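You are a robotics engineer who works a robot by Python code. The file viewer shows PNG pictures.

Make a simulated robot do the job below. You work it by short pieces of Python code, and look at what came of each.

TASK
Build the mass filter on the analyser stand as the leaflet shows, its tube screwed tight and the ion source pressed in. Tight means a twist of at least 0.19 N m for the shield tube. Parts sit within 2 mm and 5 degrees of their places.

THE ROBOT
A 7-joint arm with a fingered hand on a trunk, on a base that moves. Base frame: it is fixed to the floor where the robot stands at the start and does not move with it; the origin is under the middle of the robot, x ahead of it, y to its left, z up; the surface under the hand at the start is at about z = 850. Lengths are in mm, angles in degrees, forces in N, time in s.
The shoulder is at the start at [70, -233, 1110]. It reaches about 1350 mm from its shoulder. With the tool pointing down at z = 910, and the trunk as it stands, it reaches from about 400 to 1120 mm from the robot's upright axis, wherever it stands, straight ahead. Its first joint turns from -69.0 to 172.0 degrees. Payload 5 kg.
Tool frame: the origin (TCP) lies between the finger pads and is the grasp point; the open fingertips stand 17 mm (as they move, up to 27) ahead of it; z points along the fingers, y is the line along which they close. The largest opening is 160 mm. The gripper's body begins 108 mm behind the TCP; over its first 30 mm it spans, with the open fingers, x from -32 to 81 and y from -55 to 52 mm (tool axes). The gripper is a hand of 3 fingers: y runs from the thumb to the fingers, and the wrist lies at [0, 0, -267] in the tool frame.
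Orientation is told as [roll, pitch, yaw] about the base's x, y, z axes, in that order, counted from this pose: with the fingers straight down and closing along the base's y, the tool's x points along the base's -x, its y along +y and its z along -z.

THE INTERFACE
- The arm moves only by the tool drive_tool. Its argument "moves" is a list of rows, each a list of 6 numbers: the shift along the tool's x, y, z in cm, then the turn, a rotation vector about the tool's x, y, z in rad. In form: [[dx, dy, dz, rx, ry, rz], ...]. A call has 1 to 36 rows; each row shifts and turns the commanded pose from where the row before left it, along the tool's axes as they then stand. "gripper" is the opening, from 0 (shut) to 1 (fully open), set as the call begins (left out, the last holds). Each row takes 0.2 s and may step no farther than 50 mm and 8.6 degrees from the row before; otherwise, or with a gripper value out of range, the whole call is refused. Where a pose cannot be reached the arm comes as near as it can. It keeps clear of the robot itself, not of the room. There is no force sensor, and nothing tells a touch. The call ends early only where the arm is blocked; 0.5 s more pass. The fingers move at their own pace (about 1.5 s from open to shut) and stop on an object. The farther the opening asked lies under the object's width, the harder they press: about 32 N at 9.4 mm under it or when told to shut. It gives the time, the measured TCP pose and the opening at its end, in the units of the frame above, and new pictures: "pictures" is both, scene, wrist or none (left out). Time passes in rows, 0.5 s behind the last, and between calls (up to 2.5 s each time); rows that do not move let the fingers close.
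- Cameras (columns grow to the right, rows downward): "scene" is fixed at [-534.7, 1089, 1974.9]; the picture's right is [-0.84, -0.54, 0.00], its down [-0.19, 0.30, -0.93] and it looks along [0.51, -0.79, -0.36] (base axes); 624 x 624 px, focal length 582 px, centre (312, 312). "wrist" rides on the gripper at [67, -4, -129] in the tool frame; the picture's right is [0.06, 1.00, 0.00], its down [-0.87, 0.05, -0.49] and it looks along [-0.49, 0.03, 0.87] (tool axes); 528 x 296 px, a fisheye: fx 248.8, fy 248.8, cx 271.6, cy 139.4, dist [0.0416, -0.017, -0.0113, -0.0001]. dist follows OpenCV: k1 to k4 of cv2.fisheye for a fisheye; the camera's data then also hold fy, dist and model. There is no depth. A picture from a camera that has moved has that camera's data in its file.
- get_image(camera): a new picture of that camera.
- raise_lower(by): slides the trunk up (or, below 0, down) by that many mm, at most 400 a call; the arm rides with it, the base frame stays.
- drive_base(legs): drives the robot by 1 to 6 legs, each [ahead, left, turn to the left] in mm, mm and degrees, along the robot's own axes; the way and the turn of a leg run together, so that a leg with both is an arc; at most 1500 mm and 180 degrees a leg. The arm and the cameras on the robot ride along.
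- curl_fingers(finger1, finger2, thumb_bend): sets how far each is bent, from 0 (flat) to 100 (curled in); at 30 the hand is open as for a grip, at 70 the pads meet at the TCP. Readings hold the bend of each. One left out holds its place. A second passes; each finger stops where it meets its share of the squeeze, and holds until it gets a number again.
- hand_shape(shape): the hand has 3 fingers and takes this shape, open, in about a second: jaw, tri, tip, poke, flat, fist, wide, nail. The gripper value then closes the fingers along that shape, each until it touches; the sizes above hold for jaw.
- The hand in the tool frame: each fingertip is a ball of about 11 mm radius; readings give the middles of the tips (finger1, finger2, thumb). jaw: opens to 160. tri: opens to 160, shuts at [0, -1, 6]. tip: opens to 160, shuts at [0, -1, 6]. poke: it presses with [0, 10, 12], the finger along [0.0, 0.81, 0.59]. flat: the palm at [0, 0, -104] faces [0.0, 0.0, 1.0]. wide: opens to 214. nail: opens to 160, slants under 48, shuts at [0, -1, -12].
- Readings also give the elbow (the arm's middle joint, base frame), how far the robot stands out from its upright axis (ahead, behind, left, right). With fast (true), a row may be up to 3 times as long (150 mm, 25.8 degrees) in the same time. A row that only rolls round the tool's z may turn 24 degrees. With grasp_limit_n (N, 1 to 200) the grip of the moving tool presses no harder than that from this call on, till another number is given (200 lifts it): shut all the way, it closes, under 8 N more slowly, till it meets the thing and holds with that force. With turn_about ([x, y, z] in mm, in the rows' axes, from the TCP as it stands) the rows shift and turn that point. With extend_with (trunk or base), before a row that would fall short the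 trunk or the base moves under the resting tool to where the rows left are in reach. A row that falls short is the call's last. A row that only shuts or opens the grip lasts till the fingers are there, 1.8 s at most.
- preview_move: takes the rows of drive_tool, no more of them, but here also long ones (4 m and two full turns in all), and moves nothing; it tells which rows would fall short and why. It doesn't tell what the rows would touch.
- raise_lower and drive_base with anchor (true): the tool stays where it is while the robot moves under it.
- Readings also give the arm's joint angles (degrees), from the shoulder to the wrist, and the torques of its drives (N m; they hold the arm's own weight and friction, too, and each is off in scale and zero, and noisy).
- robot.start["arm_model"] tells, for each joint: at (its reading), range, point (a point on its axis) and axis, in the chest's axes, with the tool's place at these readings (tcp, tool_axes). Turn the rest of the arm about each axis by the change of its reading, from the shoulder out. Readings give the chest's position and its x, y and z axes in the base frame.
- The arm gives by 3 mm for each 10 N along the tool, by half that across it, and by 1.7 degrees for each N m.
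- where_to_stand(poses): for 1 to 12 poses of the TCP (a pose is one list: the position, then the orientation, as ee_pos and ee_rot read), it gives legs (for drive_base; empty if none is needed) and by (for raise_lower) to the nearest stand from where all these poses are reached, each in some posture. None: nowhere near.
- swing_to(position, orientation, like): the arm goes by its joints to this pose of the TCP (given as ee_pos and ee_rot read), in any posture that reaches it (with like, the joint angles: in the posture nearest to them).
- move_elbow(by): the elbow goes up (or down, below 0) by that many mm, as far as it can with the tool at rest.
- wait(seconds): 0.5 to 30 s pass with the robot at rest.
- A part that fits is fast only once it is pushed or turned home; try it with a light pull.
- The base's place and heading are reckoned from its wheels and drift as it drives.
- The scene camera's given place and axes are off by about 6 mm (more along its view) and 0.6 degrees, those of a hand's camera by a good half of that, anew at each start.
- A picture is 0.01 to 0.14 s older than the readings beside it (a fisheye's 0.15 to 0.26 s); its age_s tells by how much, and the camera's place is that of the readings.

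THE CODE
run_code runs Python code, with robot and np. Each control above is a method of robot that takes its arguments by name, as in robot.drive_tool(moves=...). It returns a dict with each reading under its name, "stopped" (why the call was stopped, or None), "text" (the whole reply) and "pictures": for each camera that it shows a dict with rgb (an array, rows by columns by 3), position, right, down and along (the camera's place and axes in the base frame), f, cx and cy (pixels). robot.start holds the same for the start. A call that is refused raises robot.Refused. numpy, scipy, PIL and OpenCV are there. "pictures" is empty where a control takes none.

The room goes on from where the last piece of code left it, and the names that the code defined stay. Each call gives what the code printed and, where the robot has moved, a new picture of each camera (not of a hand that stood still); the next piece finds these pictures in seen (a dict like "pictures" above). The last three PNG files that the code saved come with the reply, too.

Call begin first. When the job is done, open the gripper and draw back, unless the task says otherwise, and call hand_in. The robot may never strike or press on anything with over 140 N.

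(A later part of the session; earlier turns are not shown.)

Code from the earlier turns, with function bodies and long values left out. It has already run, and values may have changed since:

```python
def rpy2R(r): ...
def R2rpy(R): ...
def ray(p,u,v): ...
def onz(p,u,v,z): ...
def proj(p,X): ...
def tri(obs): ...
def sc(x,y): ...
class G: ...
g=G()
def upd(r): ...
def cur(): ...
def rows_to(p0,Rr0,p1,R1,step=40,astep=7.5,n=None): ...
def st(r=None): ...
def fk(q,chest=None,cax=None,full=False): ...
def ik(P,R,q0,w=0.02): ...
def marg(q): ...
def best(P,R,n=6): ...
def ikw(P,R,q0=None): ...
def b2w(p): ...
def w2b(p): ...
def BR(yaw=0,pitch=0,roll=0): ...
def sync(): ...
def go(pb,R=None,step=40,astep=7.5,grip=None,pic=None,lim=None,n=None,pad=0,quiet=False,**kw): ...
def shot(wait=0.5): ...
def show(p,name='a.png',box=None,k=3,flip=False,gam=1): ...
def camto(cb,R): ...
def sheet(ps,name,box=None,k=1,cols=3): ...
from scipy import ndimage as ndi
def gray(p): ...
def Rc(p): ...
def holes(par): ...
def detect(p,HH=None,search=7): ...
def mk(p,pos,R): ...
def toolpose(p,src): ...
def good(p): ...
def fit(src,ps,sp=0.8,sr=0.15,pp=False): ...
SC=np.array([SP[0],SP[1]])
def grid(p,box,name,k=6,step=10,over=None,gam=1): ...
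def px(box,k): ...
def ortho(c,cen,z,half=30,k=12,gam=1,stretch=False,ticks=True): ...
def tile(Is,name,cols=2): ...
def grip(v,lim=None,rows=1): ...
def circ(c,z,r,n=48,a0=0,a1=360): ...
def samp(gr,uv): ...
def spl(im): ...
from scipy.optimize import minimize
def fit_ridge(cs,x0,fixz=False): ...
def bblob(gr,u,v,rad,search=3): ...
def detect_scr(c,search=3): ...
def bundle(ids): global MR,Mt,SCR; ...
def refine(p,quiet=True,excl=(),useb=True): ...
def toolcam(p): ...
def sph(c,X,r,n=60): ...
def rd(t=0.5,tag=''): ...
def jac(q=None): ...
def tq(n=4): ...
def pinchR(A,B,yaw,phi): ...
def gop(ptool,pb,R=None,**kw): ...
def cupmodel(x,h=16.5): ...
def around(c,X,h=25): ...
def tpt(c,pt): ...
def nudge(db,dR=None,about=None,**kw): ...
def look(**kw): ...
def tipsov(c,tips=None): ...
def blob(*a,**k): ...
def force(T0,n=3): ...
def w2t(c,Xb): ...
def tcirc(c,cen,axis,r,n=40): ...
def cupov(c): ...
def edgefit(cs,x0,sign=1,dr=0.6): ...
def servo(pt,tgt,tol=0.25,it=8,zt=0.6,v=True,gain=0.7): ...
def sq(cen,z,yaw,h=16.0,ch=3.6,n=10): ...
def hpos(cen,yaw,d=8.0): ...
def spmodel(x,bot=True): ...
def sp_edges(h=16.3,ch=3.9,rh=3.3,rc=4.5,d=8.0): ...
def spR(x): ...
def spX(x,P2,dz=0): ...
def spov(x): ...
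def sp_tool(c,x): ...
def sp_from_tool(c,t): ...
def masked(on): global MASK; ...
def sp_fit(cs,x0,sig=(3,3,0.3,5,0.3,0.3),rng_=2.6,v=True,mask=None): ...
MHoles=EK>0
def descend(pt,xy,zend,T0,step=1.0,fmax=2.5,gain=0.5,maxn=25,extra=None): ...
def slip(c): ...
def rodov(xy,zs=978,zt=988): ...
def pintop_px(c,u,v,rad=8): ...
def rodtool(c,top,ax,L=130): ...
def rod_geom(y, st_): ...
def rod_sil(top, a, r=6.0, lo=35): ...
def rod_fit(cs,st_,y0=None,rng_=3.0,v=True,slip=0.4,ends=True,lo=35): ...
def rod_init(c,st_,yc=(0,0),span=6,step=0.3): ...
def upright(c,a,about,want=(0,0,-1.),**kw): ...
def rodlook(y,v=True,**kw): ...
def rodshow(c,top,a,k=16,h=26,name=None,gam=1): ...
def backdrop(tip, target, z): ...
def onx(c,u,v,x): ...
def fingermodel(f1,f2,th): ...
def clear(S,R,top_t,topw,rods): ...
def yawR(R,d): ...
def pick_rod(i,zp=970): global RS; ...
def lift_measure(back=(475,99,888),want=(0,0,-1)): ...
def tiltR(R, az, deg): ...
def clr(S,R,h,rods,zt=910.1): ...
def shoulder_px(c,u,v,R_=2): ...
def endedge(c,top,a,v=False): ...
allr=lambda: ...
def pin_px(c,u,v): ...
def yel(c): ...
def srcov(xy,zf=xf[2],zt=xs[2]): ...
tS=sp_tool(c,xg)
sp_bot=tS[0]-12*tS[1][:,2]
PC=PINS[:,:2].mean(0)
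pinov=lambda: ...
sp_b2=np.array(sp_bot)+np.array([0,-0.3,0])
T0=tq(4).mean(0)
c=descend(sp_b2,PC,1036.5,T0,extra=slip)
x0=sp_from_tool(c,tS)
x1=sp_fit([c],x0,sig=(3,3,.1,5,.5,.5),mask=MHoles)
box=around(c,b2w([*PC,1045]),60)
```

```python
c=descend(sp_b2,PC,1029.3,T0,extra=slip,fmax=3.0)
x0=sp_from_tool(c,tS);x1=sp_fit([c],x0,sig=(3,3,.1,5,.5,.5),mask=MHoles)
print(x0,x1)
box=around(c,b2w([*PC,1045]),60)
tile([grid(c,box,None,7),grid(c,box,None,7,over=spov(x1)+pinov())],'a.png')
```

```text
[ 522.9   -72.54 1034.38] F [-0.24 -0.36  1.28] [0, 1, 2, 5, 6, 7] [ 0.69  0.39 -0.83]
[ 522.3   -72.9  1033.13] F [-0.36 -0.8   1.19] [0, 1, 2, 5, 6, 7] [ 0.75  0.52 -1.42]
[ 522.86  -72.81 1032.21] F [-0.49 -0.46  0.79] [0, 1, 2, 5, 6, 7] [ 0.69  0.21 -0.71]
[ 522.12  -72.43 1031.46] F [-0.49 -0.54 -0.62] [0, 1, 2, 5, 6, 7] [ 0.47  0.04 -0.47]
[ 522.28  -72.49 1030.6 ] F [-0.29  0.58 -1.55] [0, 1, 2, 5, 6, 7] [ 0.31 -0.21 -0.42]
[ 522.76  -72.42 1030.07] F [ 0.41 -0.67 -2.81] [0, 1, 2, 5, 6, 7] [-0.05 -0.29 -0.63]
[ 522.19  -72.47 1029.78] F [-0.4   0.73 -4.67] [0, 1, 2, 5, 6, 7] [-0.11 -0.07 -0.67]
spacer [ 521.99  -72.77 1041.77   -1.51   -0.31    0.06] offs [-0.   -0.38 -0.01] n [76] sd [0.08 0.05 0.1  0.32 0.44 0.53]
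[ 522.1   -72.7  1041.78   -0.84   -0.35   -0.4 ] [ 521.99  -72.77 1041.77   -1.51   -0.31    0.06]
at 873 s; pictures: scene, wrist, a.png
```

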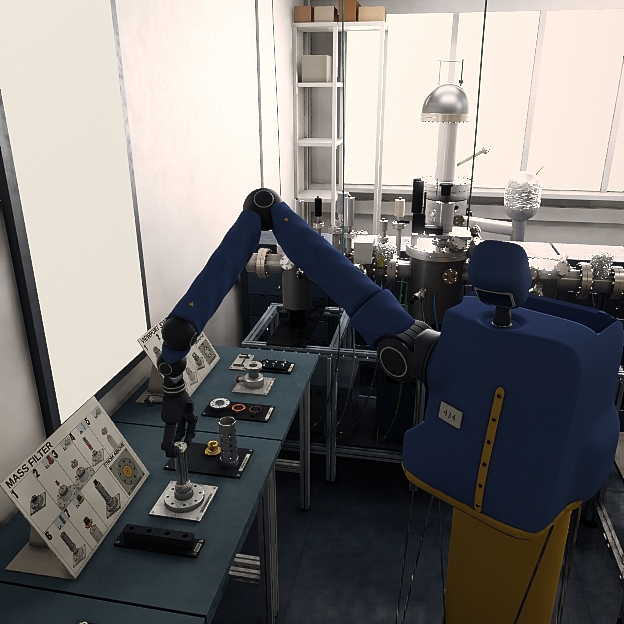

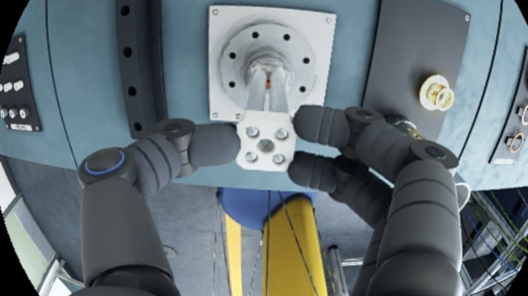

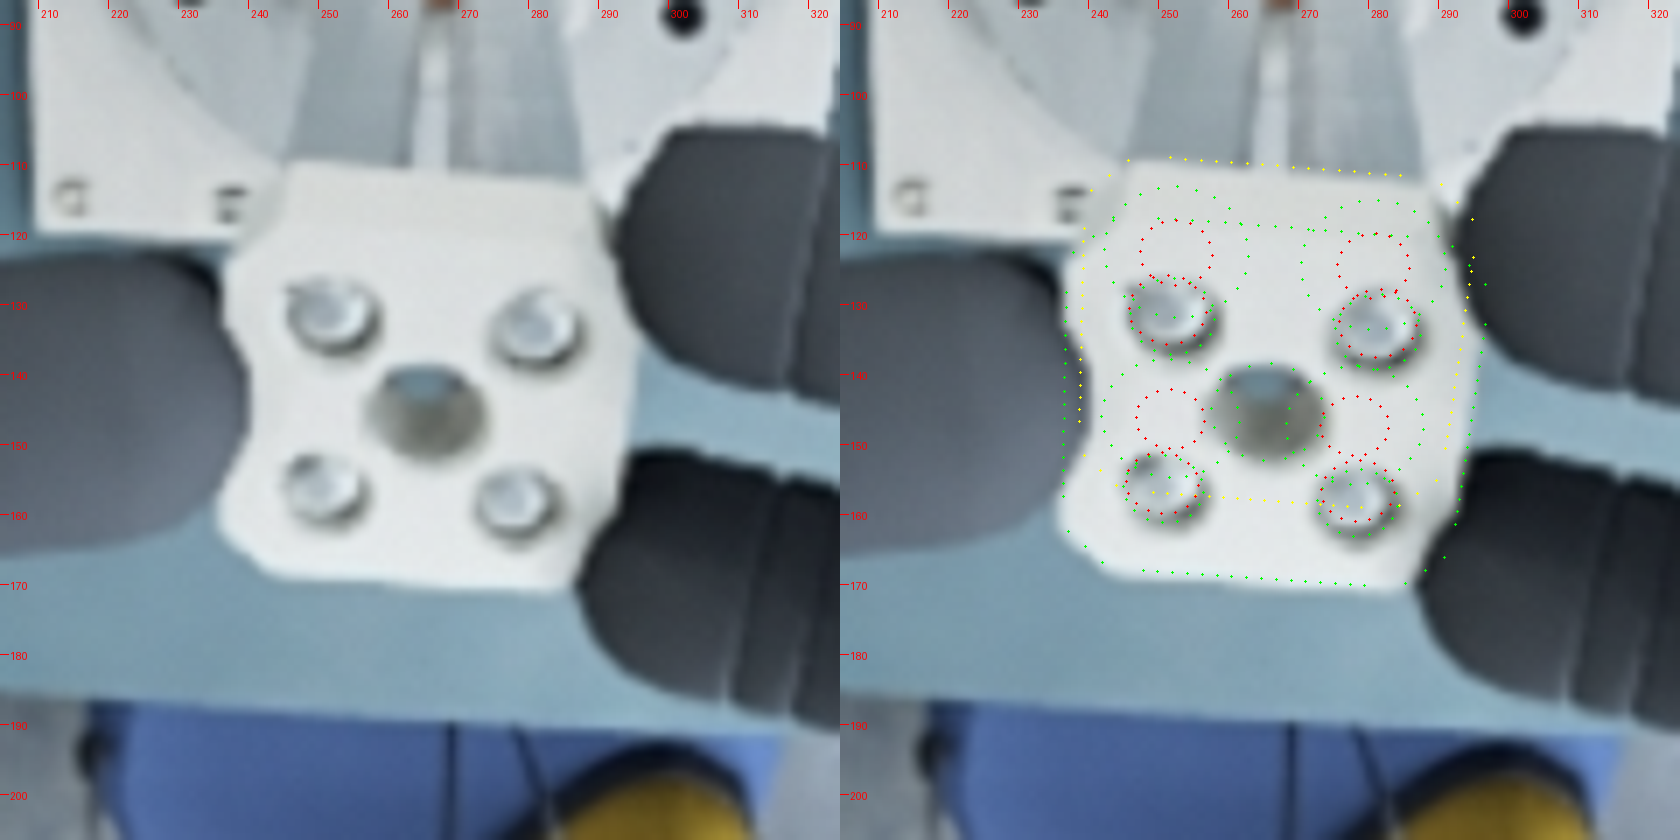

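```python
nudge([0,0,0.8])
grip(42/160);rd(0.8)
c1=look(quiet=False)
nudge([0,0,25],step=8)
c2=look(quiet=False)
nudge([-30,0,20],step=15)
c3=look(quiet=False)
nudge([30,30,0],step=15)
c4=look(quiet=False)
xU=sp_fit([c1,c2,c3,c4],[*PC,1043,-1,0,0],sig=(3,3,3,5,2,2),mask=MHoles)
tile([grid(c,around(c,b2w([*PC,1040]),45),None,7,over=spov(xU)) for c in (c1,c2,c3,c4)],'a.png')
```

```text
grip 0.263 w 46.0 tips [[15.7, 32.4, -12.8], [-15.0, 32.2, -11.5], [0.1, -34.2, -12.6]] bend [64.0, 64.0, 50.0] None
 w 41.7 tips [[15.7, 32.4, -12.8], [-15.0, 32.2, -11.5], [-0.3, -32.6, -12.9]] bend [64.0, 64.0, 50.0]
shot 380 holes [0, 1, 2, 5, 6, 7] scr [1] rms 0.142 tool [ 522.05  -74.46 1029.78] vs cmd [-0.48 -1.22  1.41] rot vs cmd [-0.31 -0.06 -0.29]
shot 381 holes [0, 1, 2, 5, 6, 7] scr [1] rms 0.078 tool [ 522.02  -74.92 1054.55] vs cmd [-0.5  -1.68  1.18] rot vs cmd [-0.24 -0.13 -0.3 ]
shot 382 holes [0, 1, 2, 5, 6, 7] scr [4] rms 0.184 tool [ 492.09  -74.22 1074.32] vs cmd [-0.43 -0.98  0.95] rot vs cmd [-0.31 -0.19 -0.33]
shot 383 holes [0, 1, 2, 3, 5, 6, 7] scr [1] rms 0.148 tool [ 522.48  -43.13 1074.68] vs cmd [-0.05  0.11  1.31] rot vs cmd [-0.36 -0.1  -0.36]
spacer [ 522.07  -73.02 1041.42   -1.67    1.04    0.8 ] offs [ 0.   -0.36 -0.06] n [75, 79, 80, 45] sd [0.1  0.03 0.21 0.22 0.69 0.58]
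at 880 s; pictures: scene, wrist, a.png
```

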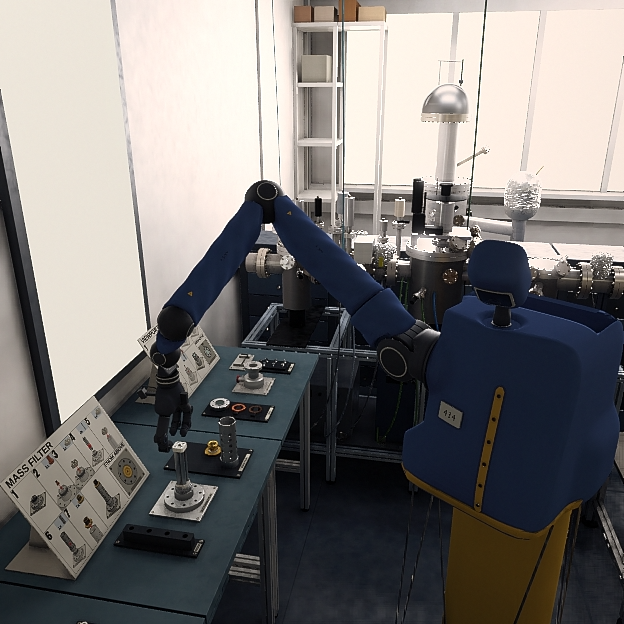

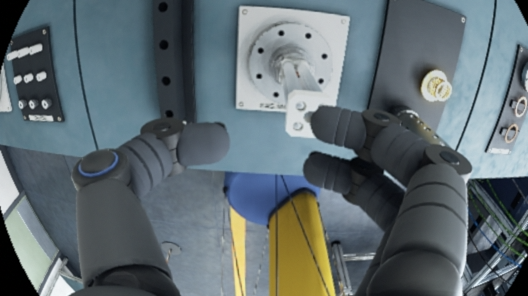

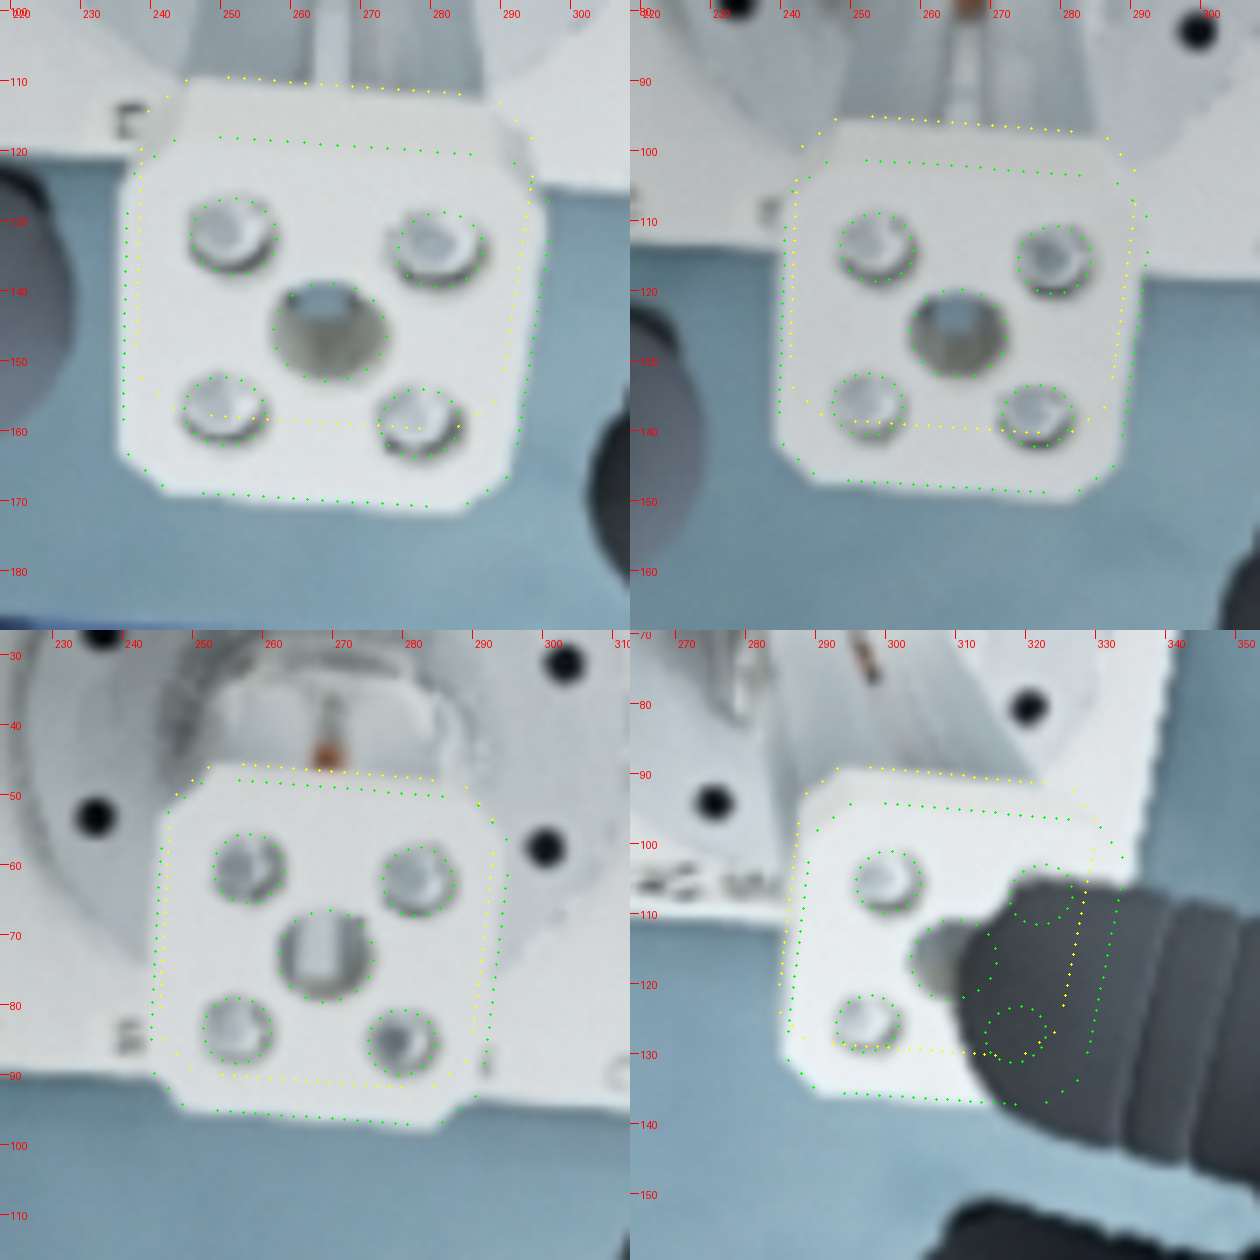

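```python
TU=np.array([447.0,-262.5])
go([500,-60,1125],BR(180))
upd(robot.hand_shape(shape='jaw'));grip(100/160,lim=15)
go([*TU,1100],BR(180))
c1=look(quiet=False)
go([TU[0]-30,TU[1]+25,1070],BR(180))
c2=look(quiet=False)
go([TU[0],TU[1],1050],BR(180))
c3=look(quiet=False)
def tubeov(xy,zb=856,L=156.2): return [(circ(xy,zb+L,26,48),'red'),(circ(xy,zb+L,23.7,48),'red'),(circ(xy,zb,28,48),'lime'),(circ(xy,zb+18,28,48),'yellow')]
tile([grid(c,around(c,b2w([*TU,960]),75),None,5,over=tubeov(TU)) for c in (c1,c2,c3)],'a.png')
st();print(g.last['elbow'] if 'elbow' in g.last else g.last.keys())
```

```text
t 881.6 at [ 499.84  -60.92 1127.5 ] err [-0.16 -0.92  2.5 ] rot [-0.2 -0.   0.1] w 41.7 marg 14.0
grip 0.625 w 99.9 tips [[14.5, 60.1, 6.6], [-15.4, 59.8, 6.2], [-0.3, -62.9, 5.6]] bend [45.0, 45.0, 45.0] None
t 887.2 at [ 447.56 -264.73 1102.1 ] err [ 0.56 -2.23  2.1 ] rot [-0.2 -0.   0.1] w 99.8 marg 9.0
shot 384 holes [3, 4, 5] scr [3, 4] rms 0.066 tool [ 445.22 -263.24 1102.07] vs cmd [-1.78 -0.74  2.07] rot vs cmd [-0.21  0.06  0.13]
t 888.6 at [ 417.79 -239.4  1071.4 ] err [ 0.79 -1.9   1.4 ] rot [-0.3 -0.   0.1] w 99.8 marg 12.0
shot 385 holes [3, 4] scr [2, 3] rms 0.197 tool [ 416.08 -237.96 1071.47] vs cmd [-0.92 -0.46  1.47] rot vs cmd [-0.21 -0.03  0.13]
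t 890.0 at [ 447.56 -263.43 1050.1 ] err [ 0.56 -0.93  0.1 ] rot [-0.1  0.2  0.1] w 99.8 marg 15.0
shot 386 holes [3, 4, 5] scr [3] rms 0.129 tool [ 445.49 -263.37 1051.05] vs cmd [-1.51 -0.87  1.05] rot vs cmd [-0.18 -0.07  0.1 ]
t 890.5 pos [514.5, -72.1, 1050.2] rot [0.2, 0.2, -157.4] w 99.8 stop None q [20.7, 132.4, -53.0, 127.2, -47.3, 16.9, -107.8]
[382.7, -389.3, 1676.0]
at 890 s; pictures: scene, wrist, a.png
```

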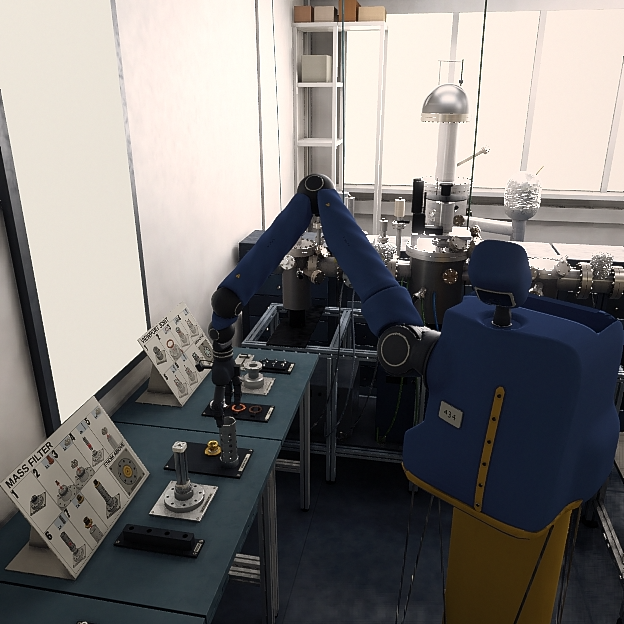

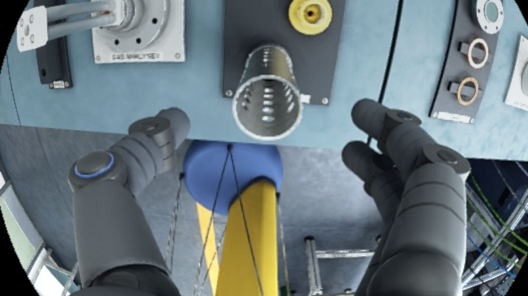

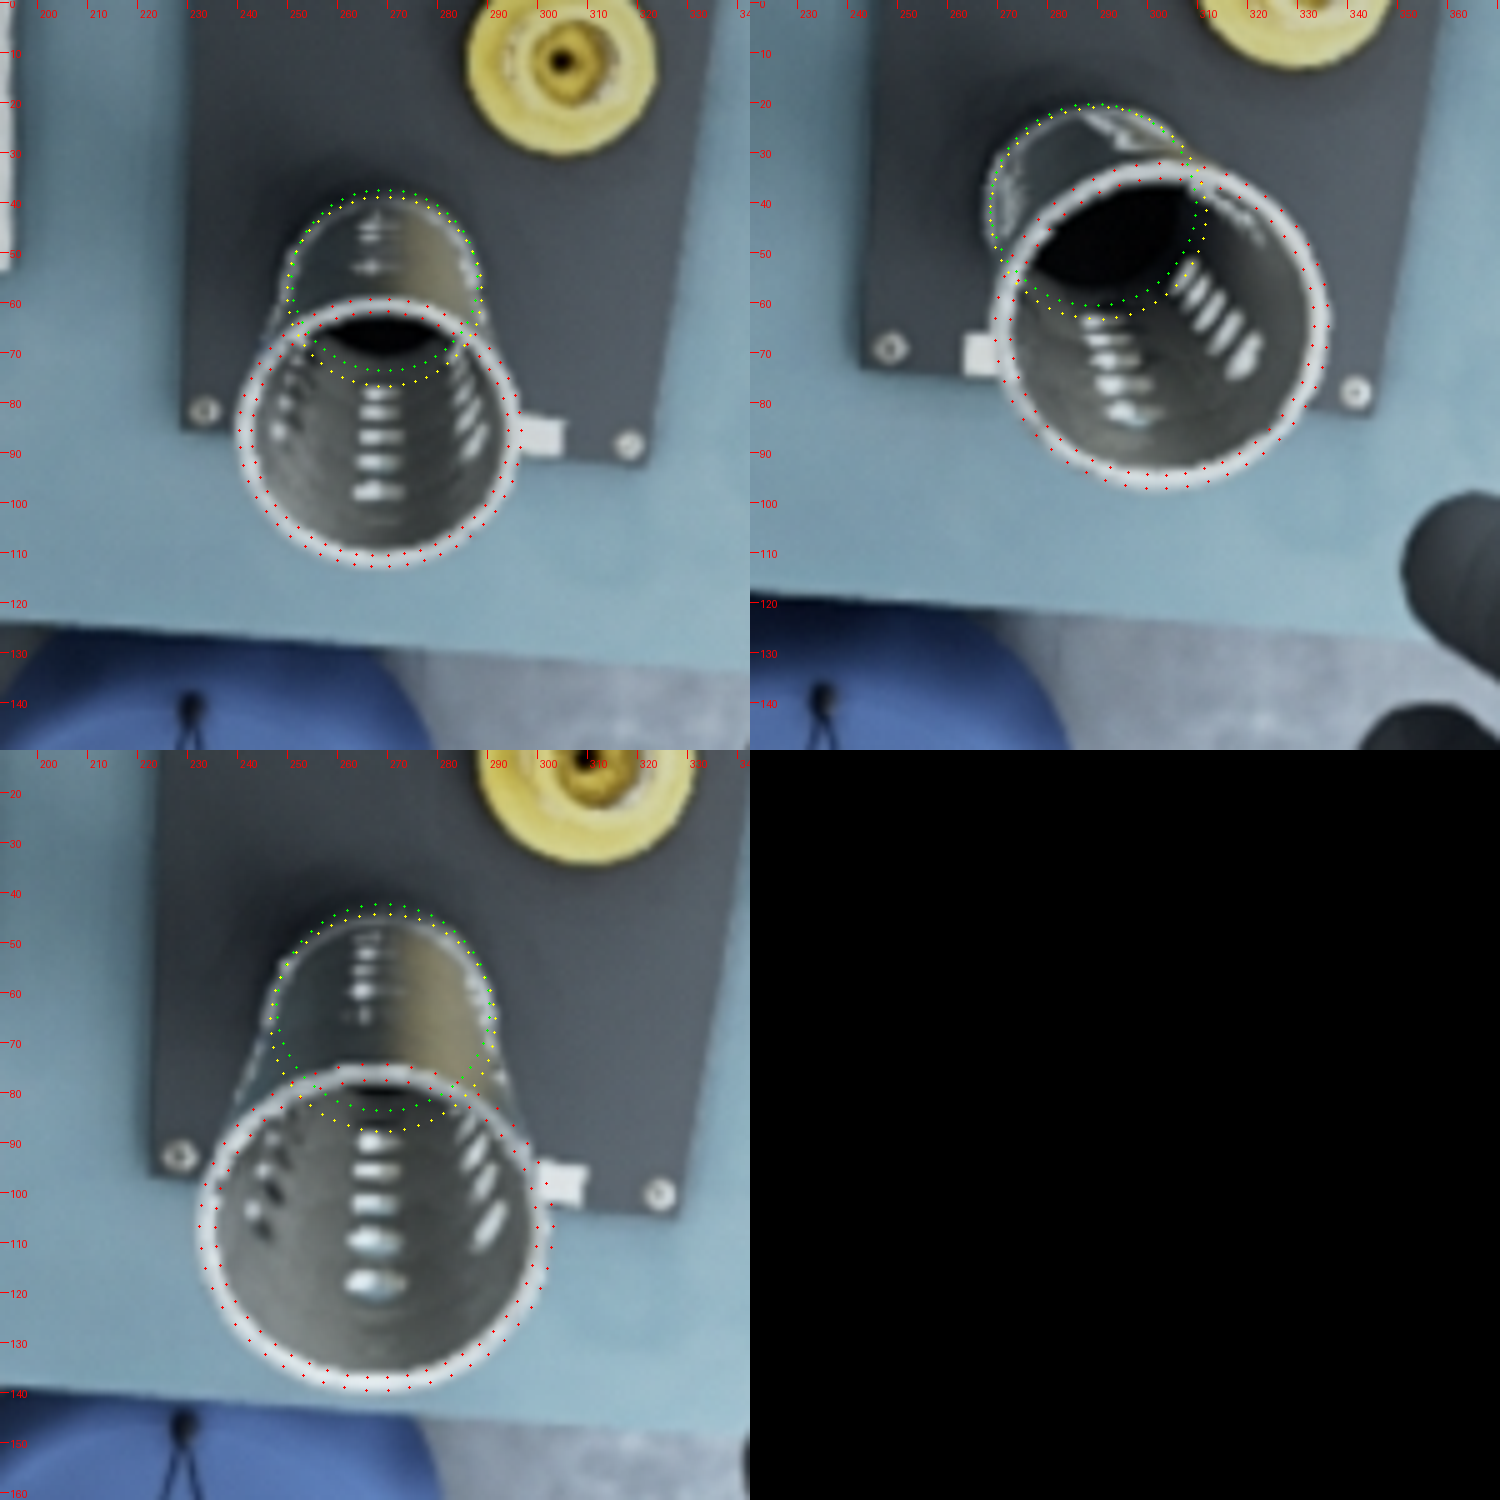

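```python
xr,f=fit_ridge([c1,c2,c3],[*TU,1012.2,24.8]);print(xr,f)
for c in (c1,c2,c3): print(fit_ridge([c],xr,fixz=True))
am=robot.start['arm_model'];print([ (j['range']) for j in am['joints']] if 'joints' in am else am)
print(marg(np.array(g.last['joint angles'])))
print({k:v for k,v in g.last.items() if k not in('pictures','text')})
def prev(path):
    rows=[];p,R=g.cp,g.cR
    for pb,Rn in path:
        rows+=rows_to(p,R,b2w(pb),Rn,400,60,None);p,R=b2w(pb),Rn
    print(robot.preview_move(moves=rows)['text'])
prev([([*TU,990],BR(180)),([*TU,1200],BR(180)),([*SC,1200],BR(180)),([*SC,1030],BR(180))])
```

```text
[ 447.18 -262.45 1012.63   24.74] -570.4141139535327
(array([ 447.26, -262.59, 1013.11,   24.78]), np.float64(-184.72496745688315))
(array([ 447.2 , -262.41, 1012.91,   24.7 ]), np.float64(-192.3186414452833))
(array([ 447.08, -262.39, 1012.81,   24.75]), np.float64(-193.85201273840167))
{'at': [-13.52, 146.85, 29.64, 114.89, -63.64, 49.59, 60.01], 'range': [[-66.0, 170.0], [-23.0, 147.0], [-147.0, 147.0], [2.0, 144.0], [-84.0, 84.0], [-115.0, 115.0], [-172.0, 172.0]], 'point': [[66.8, -140.8, 1.3], [66.8, -228.7, 1.7], [99.4, -320.3, 139.3], [209.6, -518.4, 462.6], [545.6, -274.0, 369.1], [608.0, -310.3, 308.5], [608.2, -310.7, 253.6]], 'axis': [[0.0, -1.0, 0.004], [-0.973, 0.0009, 0.231], [0.1934, -0.5436, 0.8167], [-0.3714, 0.73, 0.5738], [0.5576, -0.3188, 0.7664], [0.5003, 0.8658, -0.0039], [0.0048, -0.0073, -1.0]], 'slides': [False, False, False, False, False, False, False], 'tcp': [609.3, -312.3, 41.8], 'tool_axes': [[-1.0, 0.0005, -0.0048], [0.0005, 1.0, -0.0073], [0.0048, -0.0073, -1.0]]}
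[86.7 14.6 94.  16.8 36.7 98.1 64.2]
{'stopped': None, 'time': 890.5, 'ee_pos': [514.5, -72.1, 1050.2], 'ee_rot': [0.2, 0.2, -157.4], 'width': 99.8, 'shape': 'jaw', 'bend': [45.0, 45.0, 45.0], 'fingertips': [[14.5, 60.1, 6.6], [-15.4, 59.8, 6.2], [-0.3, -62.9, 5.6]], 'joint angles': [20.7, 132.4, -53.0, 127.2, -47.3, 16.9, -107.8], 'joint torques': [2.0, 36.56, 13.09, -6.48, 0.1, 0.08, -0.03], 'elbow': [382.7, -389.3, 1676.0], 'trunk travel left (down, up)': [-727.0, 213.0], 'robot x, y, heading': [-262.5, -219.6, 78.0], 'stands out': [392.0, 280.0, 280.0, 807.0], 'chest position': [-254.1, -219.8, 1335.6], 'chest axes': [[0.2074, 0.9782, -0.0009], [-0.9782, 0.2074, 0.0061], [0.0062, -0.0004, 1.0]]}
every row is in reach
fingertips at the last pose, as now bent (base frame): [[549.0, 83.0, 1025.0], [522.0, 71.0, 1025.0], [489.0, 190.0, 1026.0]]
at 890 s; pictures: scene, wrist
```

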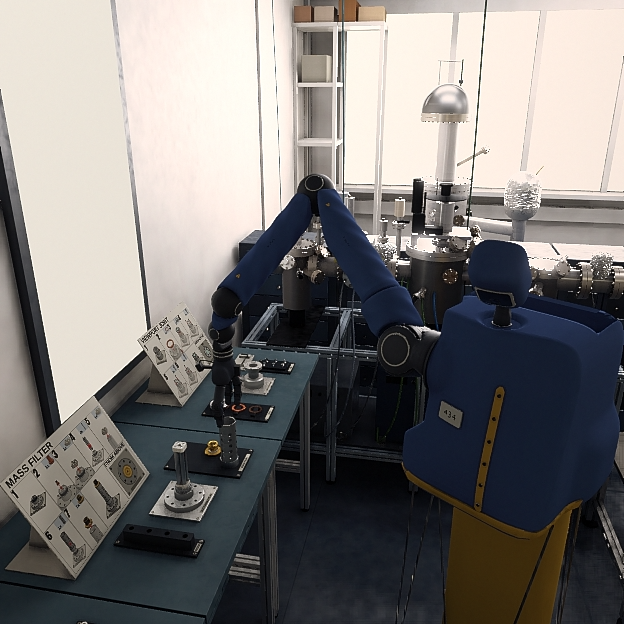

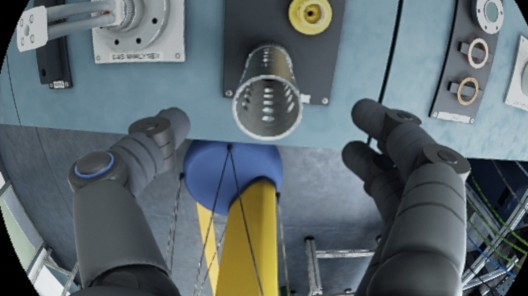

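```python
print(g.off)
TU=xr[:2].copy();ZT=1012.7
r=upd(robot.raise_lower(by=100));print(r['text'][:300]);sync()
go([*TU,1060],BR(180))
c=look(quiet=False)
x,f=fit_ridge([c],[*TU,ZT,24.75],fixz=True);print(x)
grip(80/160,lim=15)
tu_t=np.array([0,0.5,-28.])
c=servo(tu_t,[*TU,ZT+55],tol=0.4,it=4)
x,f=fit_ridge([c],[*TU,ZT,24.75],fixz=True);print(x, w2t(c,[x[0],x[1],ZT]))
st()
```

```text
[-0.22 -0.06 -0.17]
time: 892.2
ee_pos: [516.4, -70.9, 1150.9]
ee_rot: [0.2, 0.1, -157.4]
width: 99.8
shape: jaw
bend: [45.0, 45.0, 45.0]
fingertips: [[14.5, 60.1, 6.6], [-15.4, 59.8, 6.2], [-0.3, -62.9, 5.6]]
joint angles: [21.0, 132.2, -52.9, 127.2, -47.7, 16.9, -107.8]
joint torques: [2.91, 36.62, 13.04, -6.07, -0.0
t 893.3 at [ 446.57 -262.69 1059.6 ] err [-0.62 -0.23 -0.4 ] rot [-0.2 -0.1  0.1] w 99.8 marg 18.0
shot 387 holes [3, 4, 5] scr [2, 3, 4] rms 0.199 tool [ 443.16 -262.67 1060.23] vs cmd [-4.02 -0.22  0.23] rot vs cmd [-0.19 -0.13  0.11]
[ 446.9  -262.39 1013.21   24.73]
grip 0.5 w 78.7 tips [[14.6, 49.2, 6.4], [-15.0, 49.8, 5.9], [0.2, -50.4, 4.9]] bend [51.0, 50.0, 50.0] None
  err [  4.07   0.74 -20.66] [3, 4, 5]
  err [ 0.22 -0.3  -1.04] [3, 4, 5]
  err [-0.35 -0.1   0.14] [3, 4, 5]
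[ 446.88 -262.55 1013.39   24.83] [-0.74  0.49 26.85]
t 898.6 pos [515.7, -70.5, 1039.7] rot [0.2, 0.2, -157.4] w 78.9 stop None q [18.2, 122.7, -58.3, 125.4, -43.9, 6.4, -108.1]
at 899 s; pictures: scene, wrist
```

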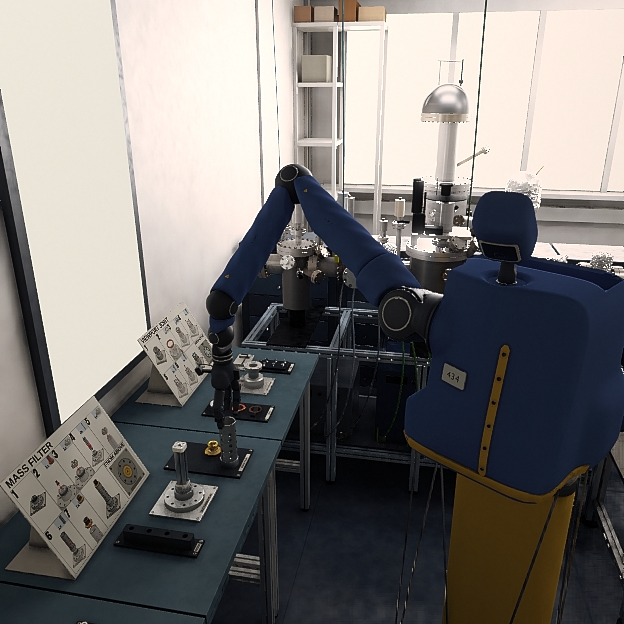

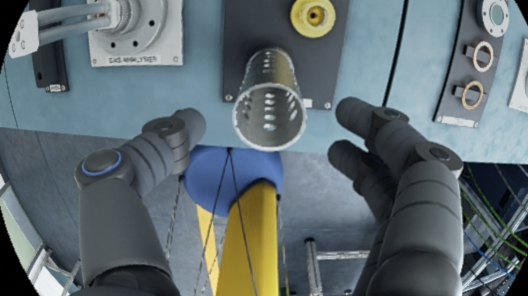

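```python
def rimtool(c,guess):
    Xb=tpt(c,guess);x,f=fit_ridge([c],[*Xb,24.75]);return w2t(c,x[:3]),x[3]
def rimtool_r(c,guess,r=24.75):
    G_=spl(ndi.gaussian_filter(gray(c),0.7))
    f=lambda x:-samp(G_,proj(c,tcirc(c,x,[0,0,1],r,120))).mean()
    x0=np.array(guess,float);o=minimize(f,x0,method='Nelder-Mead',options=dict(initial_simplex=np.vstack([x0,x0+np.eye(3)*0.7]),xatol=.01,fatol=.001));return o.x,o.fun
print(rimtool_r(c,[-0.7,0.5,27]))
tu_t=np.array([-0.2,1.6,-28.])
nudge([0.3,0,-30],step=10)
c=look(quiet=False);x,f=rimtool_r(c,w2t(c,[*TU,ZT]));print(x,f)
d=w2b(c['TR']@(x-tu_t));print(d);nudge(d,step=8)
c=look(quiet=False);x,f=rimtool_r(c,tu_t);print(x,f)
cref=c
tile([grid(c,(190,10,350,230),None,5),grid(c,(190,10,350,230),None,5,over=tubeov(TU,856,156.7)+tipsov(c))],'a.png')
```

```text
(array([-0.49,  0.47, 26.29]), np.float64(-181.20630836472318))
shot 391 holes [3, 4, 5] scr [2, 3, 4] rms 0.141 tool [ 447.59 -262.11 1009.79] vs cmd [-4.11 -0.18  1.18] rot vs cmd [-0.25 -0.03  0.14]
[-0.25  0.44 -3.17] -205.85366016529449
[ -0.04   1.05 -24.83]
shot 392 holes [3, 4, 5] scr [4] rms 0.026 tool [ 447.73 -260.98  984.8 ] vs cmd [-3.93 -0.1   1.03] rot vs cmd [-0.24 -0.13  0.11]
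[ -0.63   1.75 -28.25] -199.67158200142615
at 902 s; pictures: scene, wrist, a.png
```

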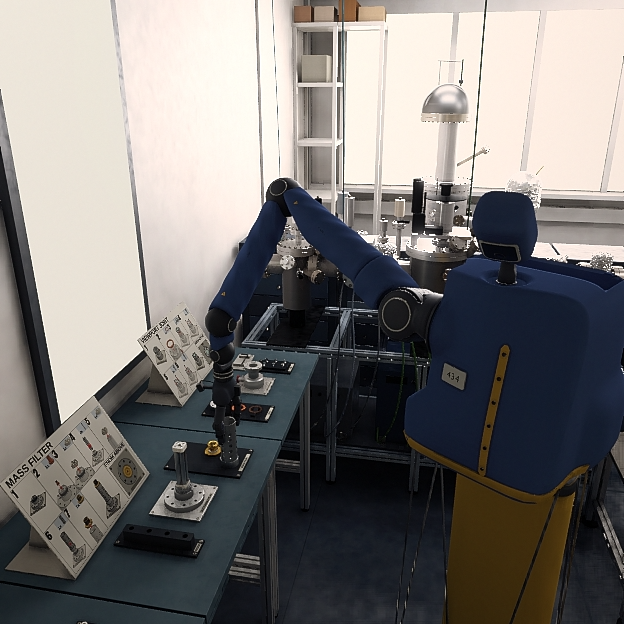

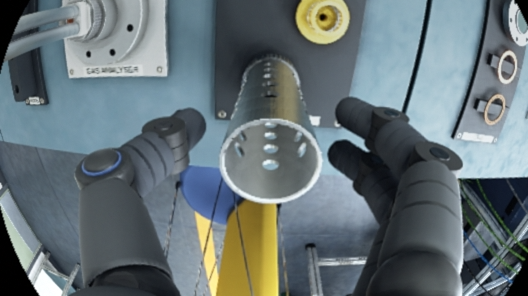

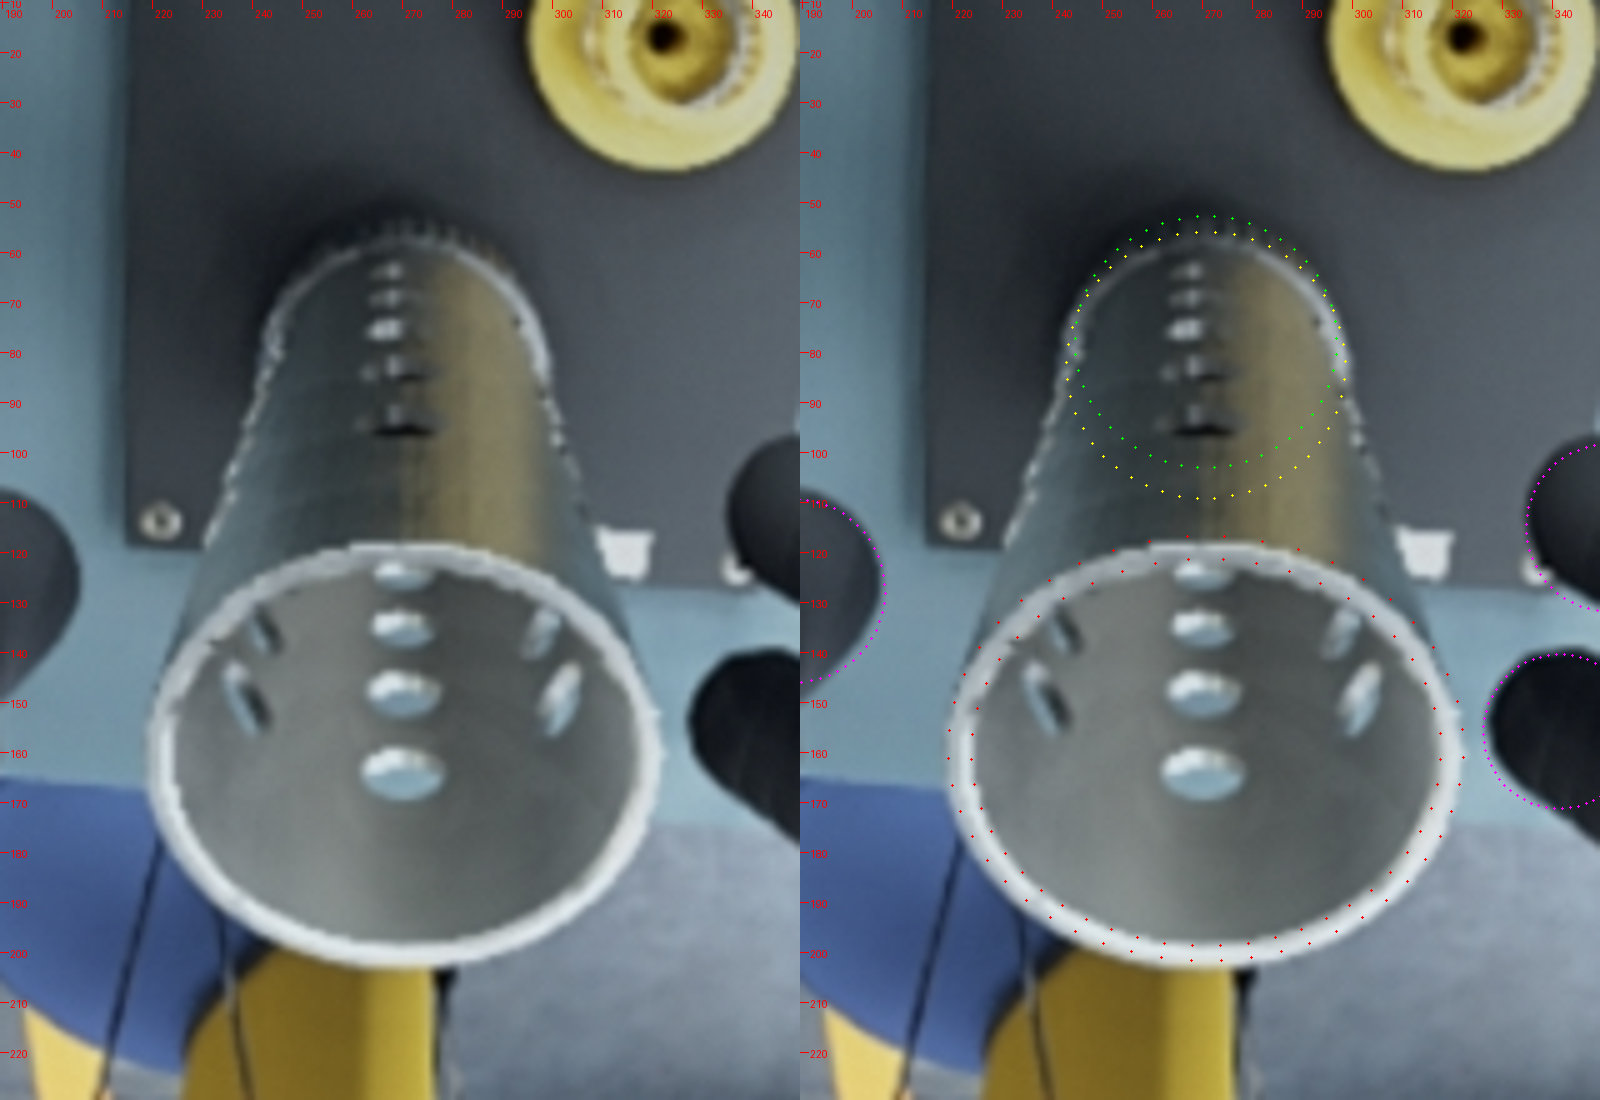

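```python
T_free=tq(4).mean(0)
grip(60/160,lim=7);rd(0.5)
grip(0,lim=7);rd(1.0)
c=look(quiet=False);print(rimtool_r(c,tu_t))
grip(0,lim=15);rd(1.0)
c=look(quiet=False);print(rimtool_r(c,tu_t));cg=c
print(force(T_free,3))
tile([grid(cref,(190,10,350,230),None,5,gam=0.7),grid(c,(190,10,350,230),None,5,gam=0.7)],'a.png')
```

```text
grip 0.375 w 58.8 tips [[15.1, 41.3, 6.0], [-14.7, 40.9, 7.3], [-0.2, -41.7, 5.1]] bend [55.0, 55.0, 56.0] None
 w 60.4 tips [[15.1, 41.3, 6.0], [-15.0, 40.2, 5.8], [0.7, -42.5, 5.3]] bend [55.0, 55.0, 55.0]
grip 0 w 43.5 tips [[15.2, 31.6, 6.5], [-15.0, 32.7, 6.3], [-0.2, -34.3, 5.2]] bend [59.0, 59.0, 59.0] None
 w 43.3 tips [[15.5, 30.7, 5.8], [-15.0, 32.7, 6.3], [-0.2, -34.3, 5.2]] bend [60.0, 59.0, 59.0]
shot 393 holes [3, 4, 5] scr [] rms 0.031 tool [ 448.   -260.93  984.74] vs cmd [-3.67 -0.05  0.96] rot vs cmd [-0.25 -0.13  0.1 ]
(array([ -1.08,   1.98, -28.25]), np.float64(-207.16458632326885))
grip 0 w 43.0 tips [[15.5, 30.7, 5.8], [-15.0, 32.7, 6.3], [-0.2, -33.1, 5.3]] bend [60.0, 59.0, 59.0] None
 w 42.8 tips [[15.5, 30.7, 5.8], [-15.0, 32.7, 6.3], [-0.2, -33.1, 5.3]] bend [60.0, 59.0, 59.0]
shot 394 holes [3, 4, 5] scr [4] rms 0.063 tool [ 447.97 -260.96  984.59] vs cmd [-3.7  -0.08  0.81] rot vs cmd [-0.32 -0.12  0.09]
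(array([ -1.29,   2.21, -28.34]), np.float64(-196.5050739953655))
[ 0.27 -0.49  0.2 ]
at 912 s; pictures: scene, wrist, a.png
```

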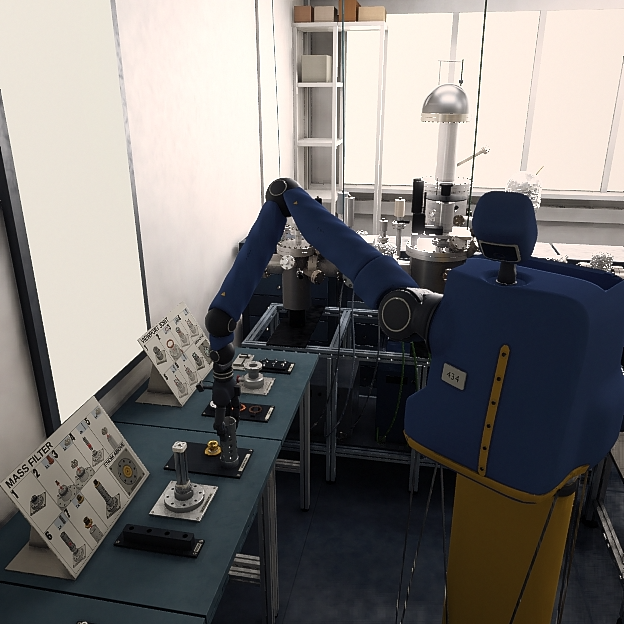

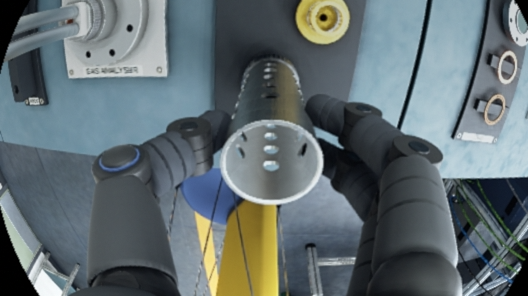

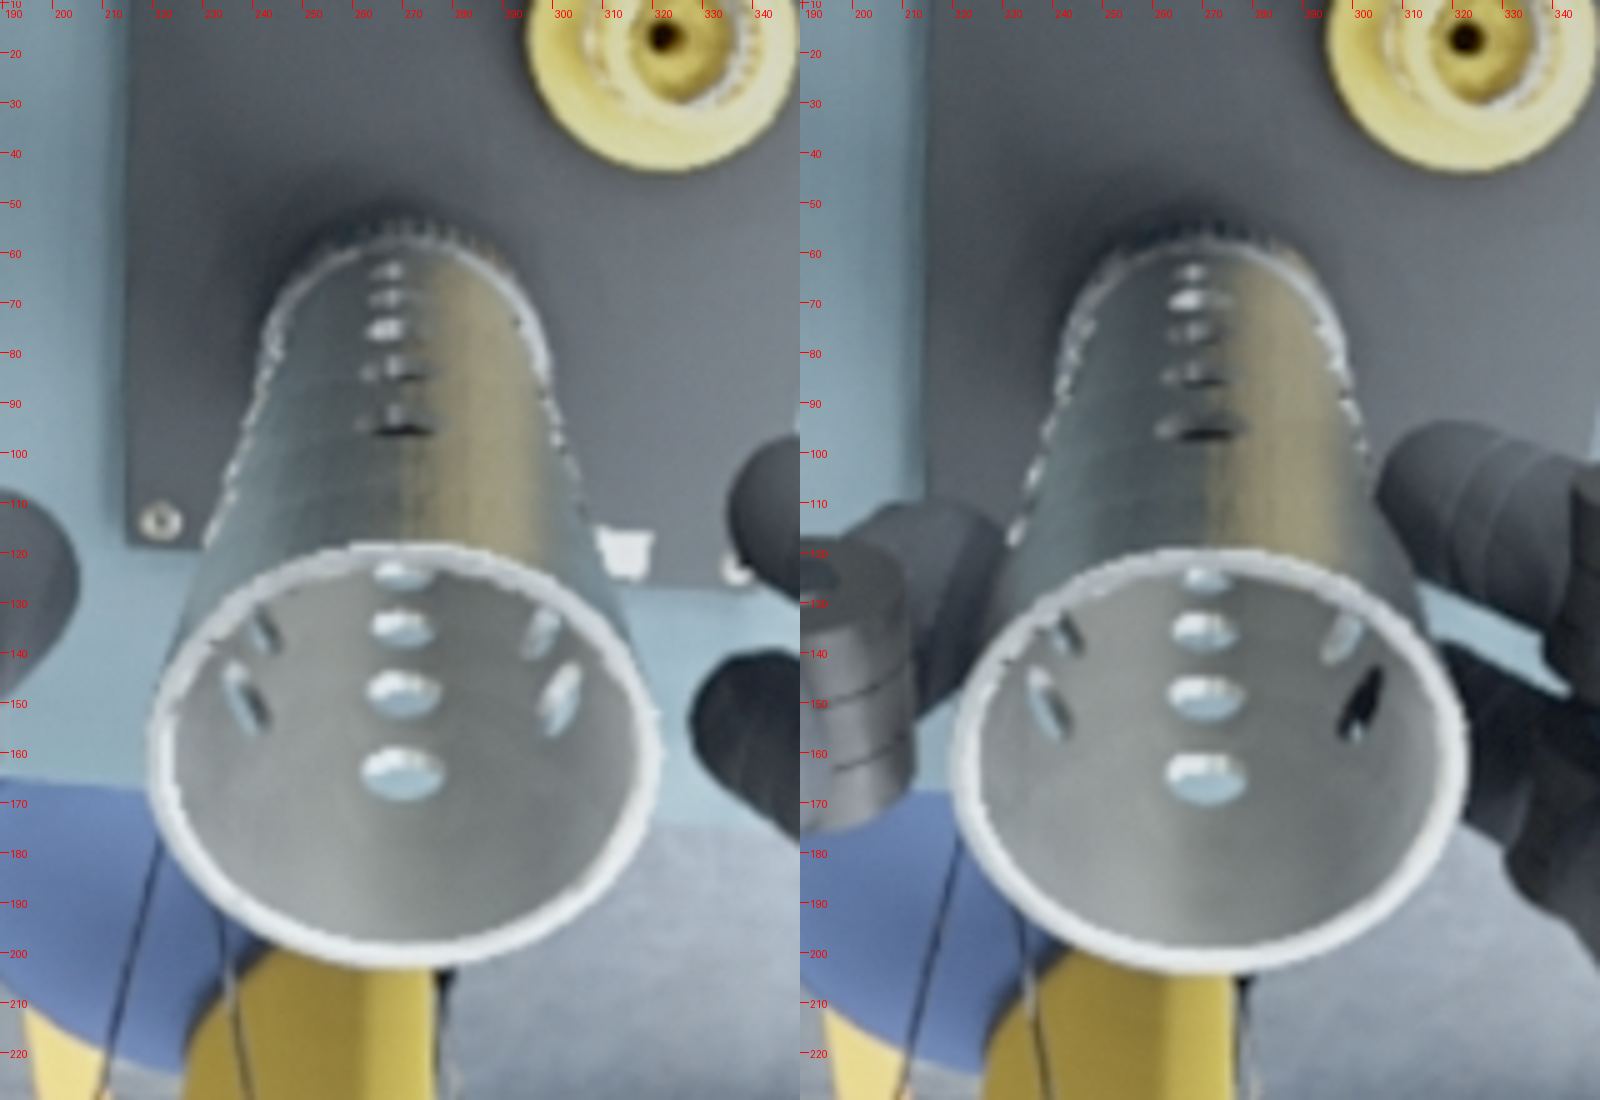

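```python
nudge([0,0,6],step=2)
c=look(quiet=False);print(rimtool_r(c,tu_t),force(T_free,3))
nudge([0,0,24],step=6)
c=look(quiet=False);print(rimtool_r(c,tu_t));rd(0.5)
tile([grid(cg,(190,10,350,230),None,5,gam=0.7),grid(c,(190,10,350,230),None,5,gam=0.7)],'a.png')
```

```text
shot 395 holes [3, 4, 5] scr [4] rms 0.064 tool [ 448.32 -261.68  988.75] vs cmd [-3.35 -0.79 -1.02] rot vs cmd [-0.2  -0.1   0.16]
(array([ -1.77,   2.37, -27.76]), np.float64(-214.72999097846395)) [0.6  0.43 3.77]
shot 396 holes [3, 4, 5] scr [] rms 0.036 tool [ 447.9  -260.85 1013.7 ] vs cmd [-3.77  0.04 -0.08] rot vs cmd [-0.22 -0.11  0.09]
(array([ -1.78,   2.41, -27.72]), np.float64(-205.43554898264895))
 w 43.2 tips [[15.5, 30.7, 5.8], [-15.0, 32.7, 6.3], [-0.2, -33.1, 5.3]] bend [60.0, 59.0, 59.0]
at 918 s; pictures: scene, wrist, a.png
```

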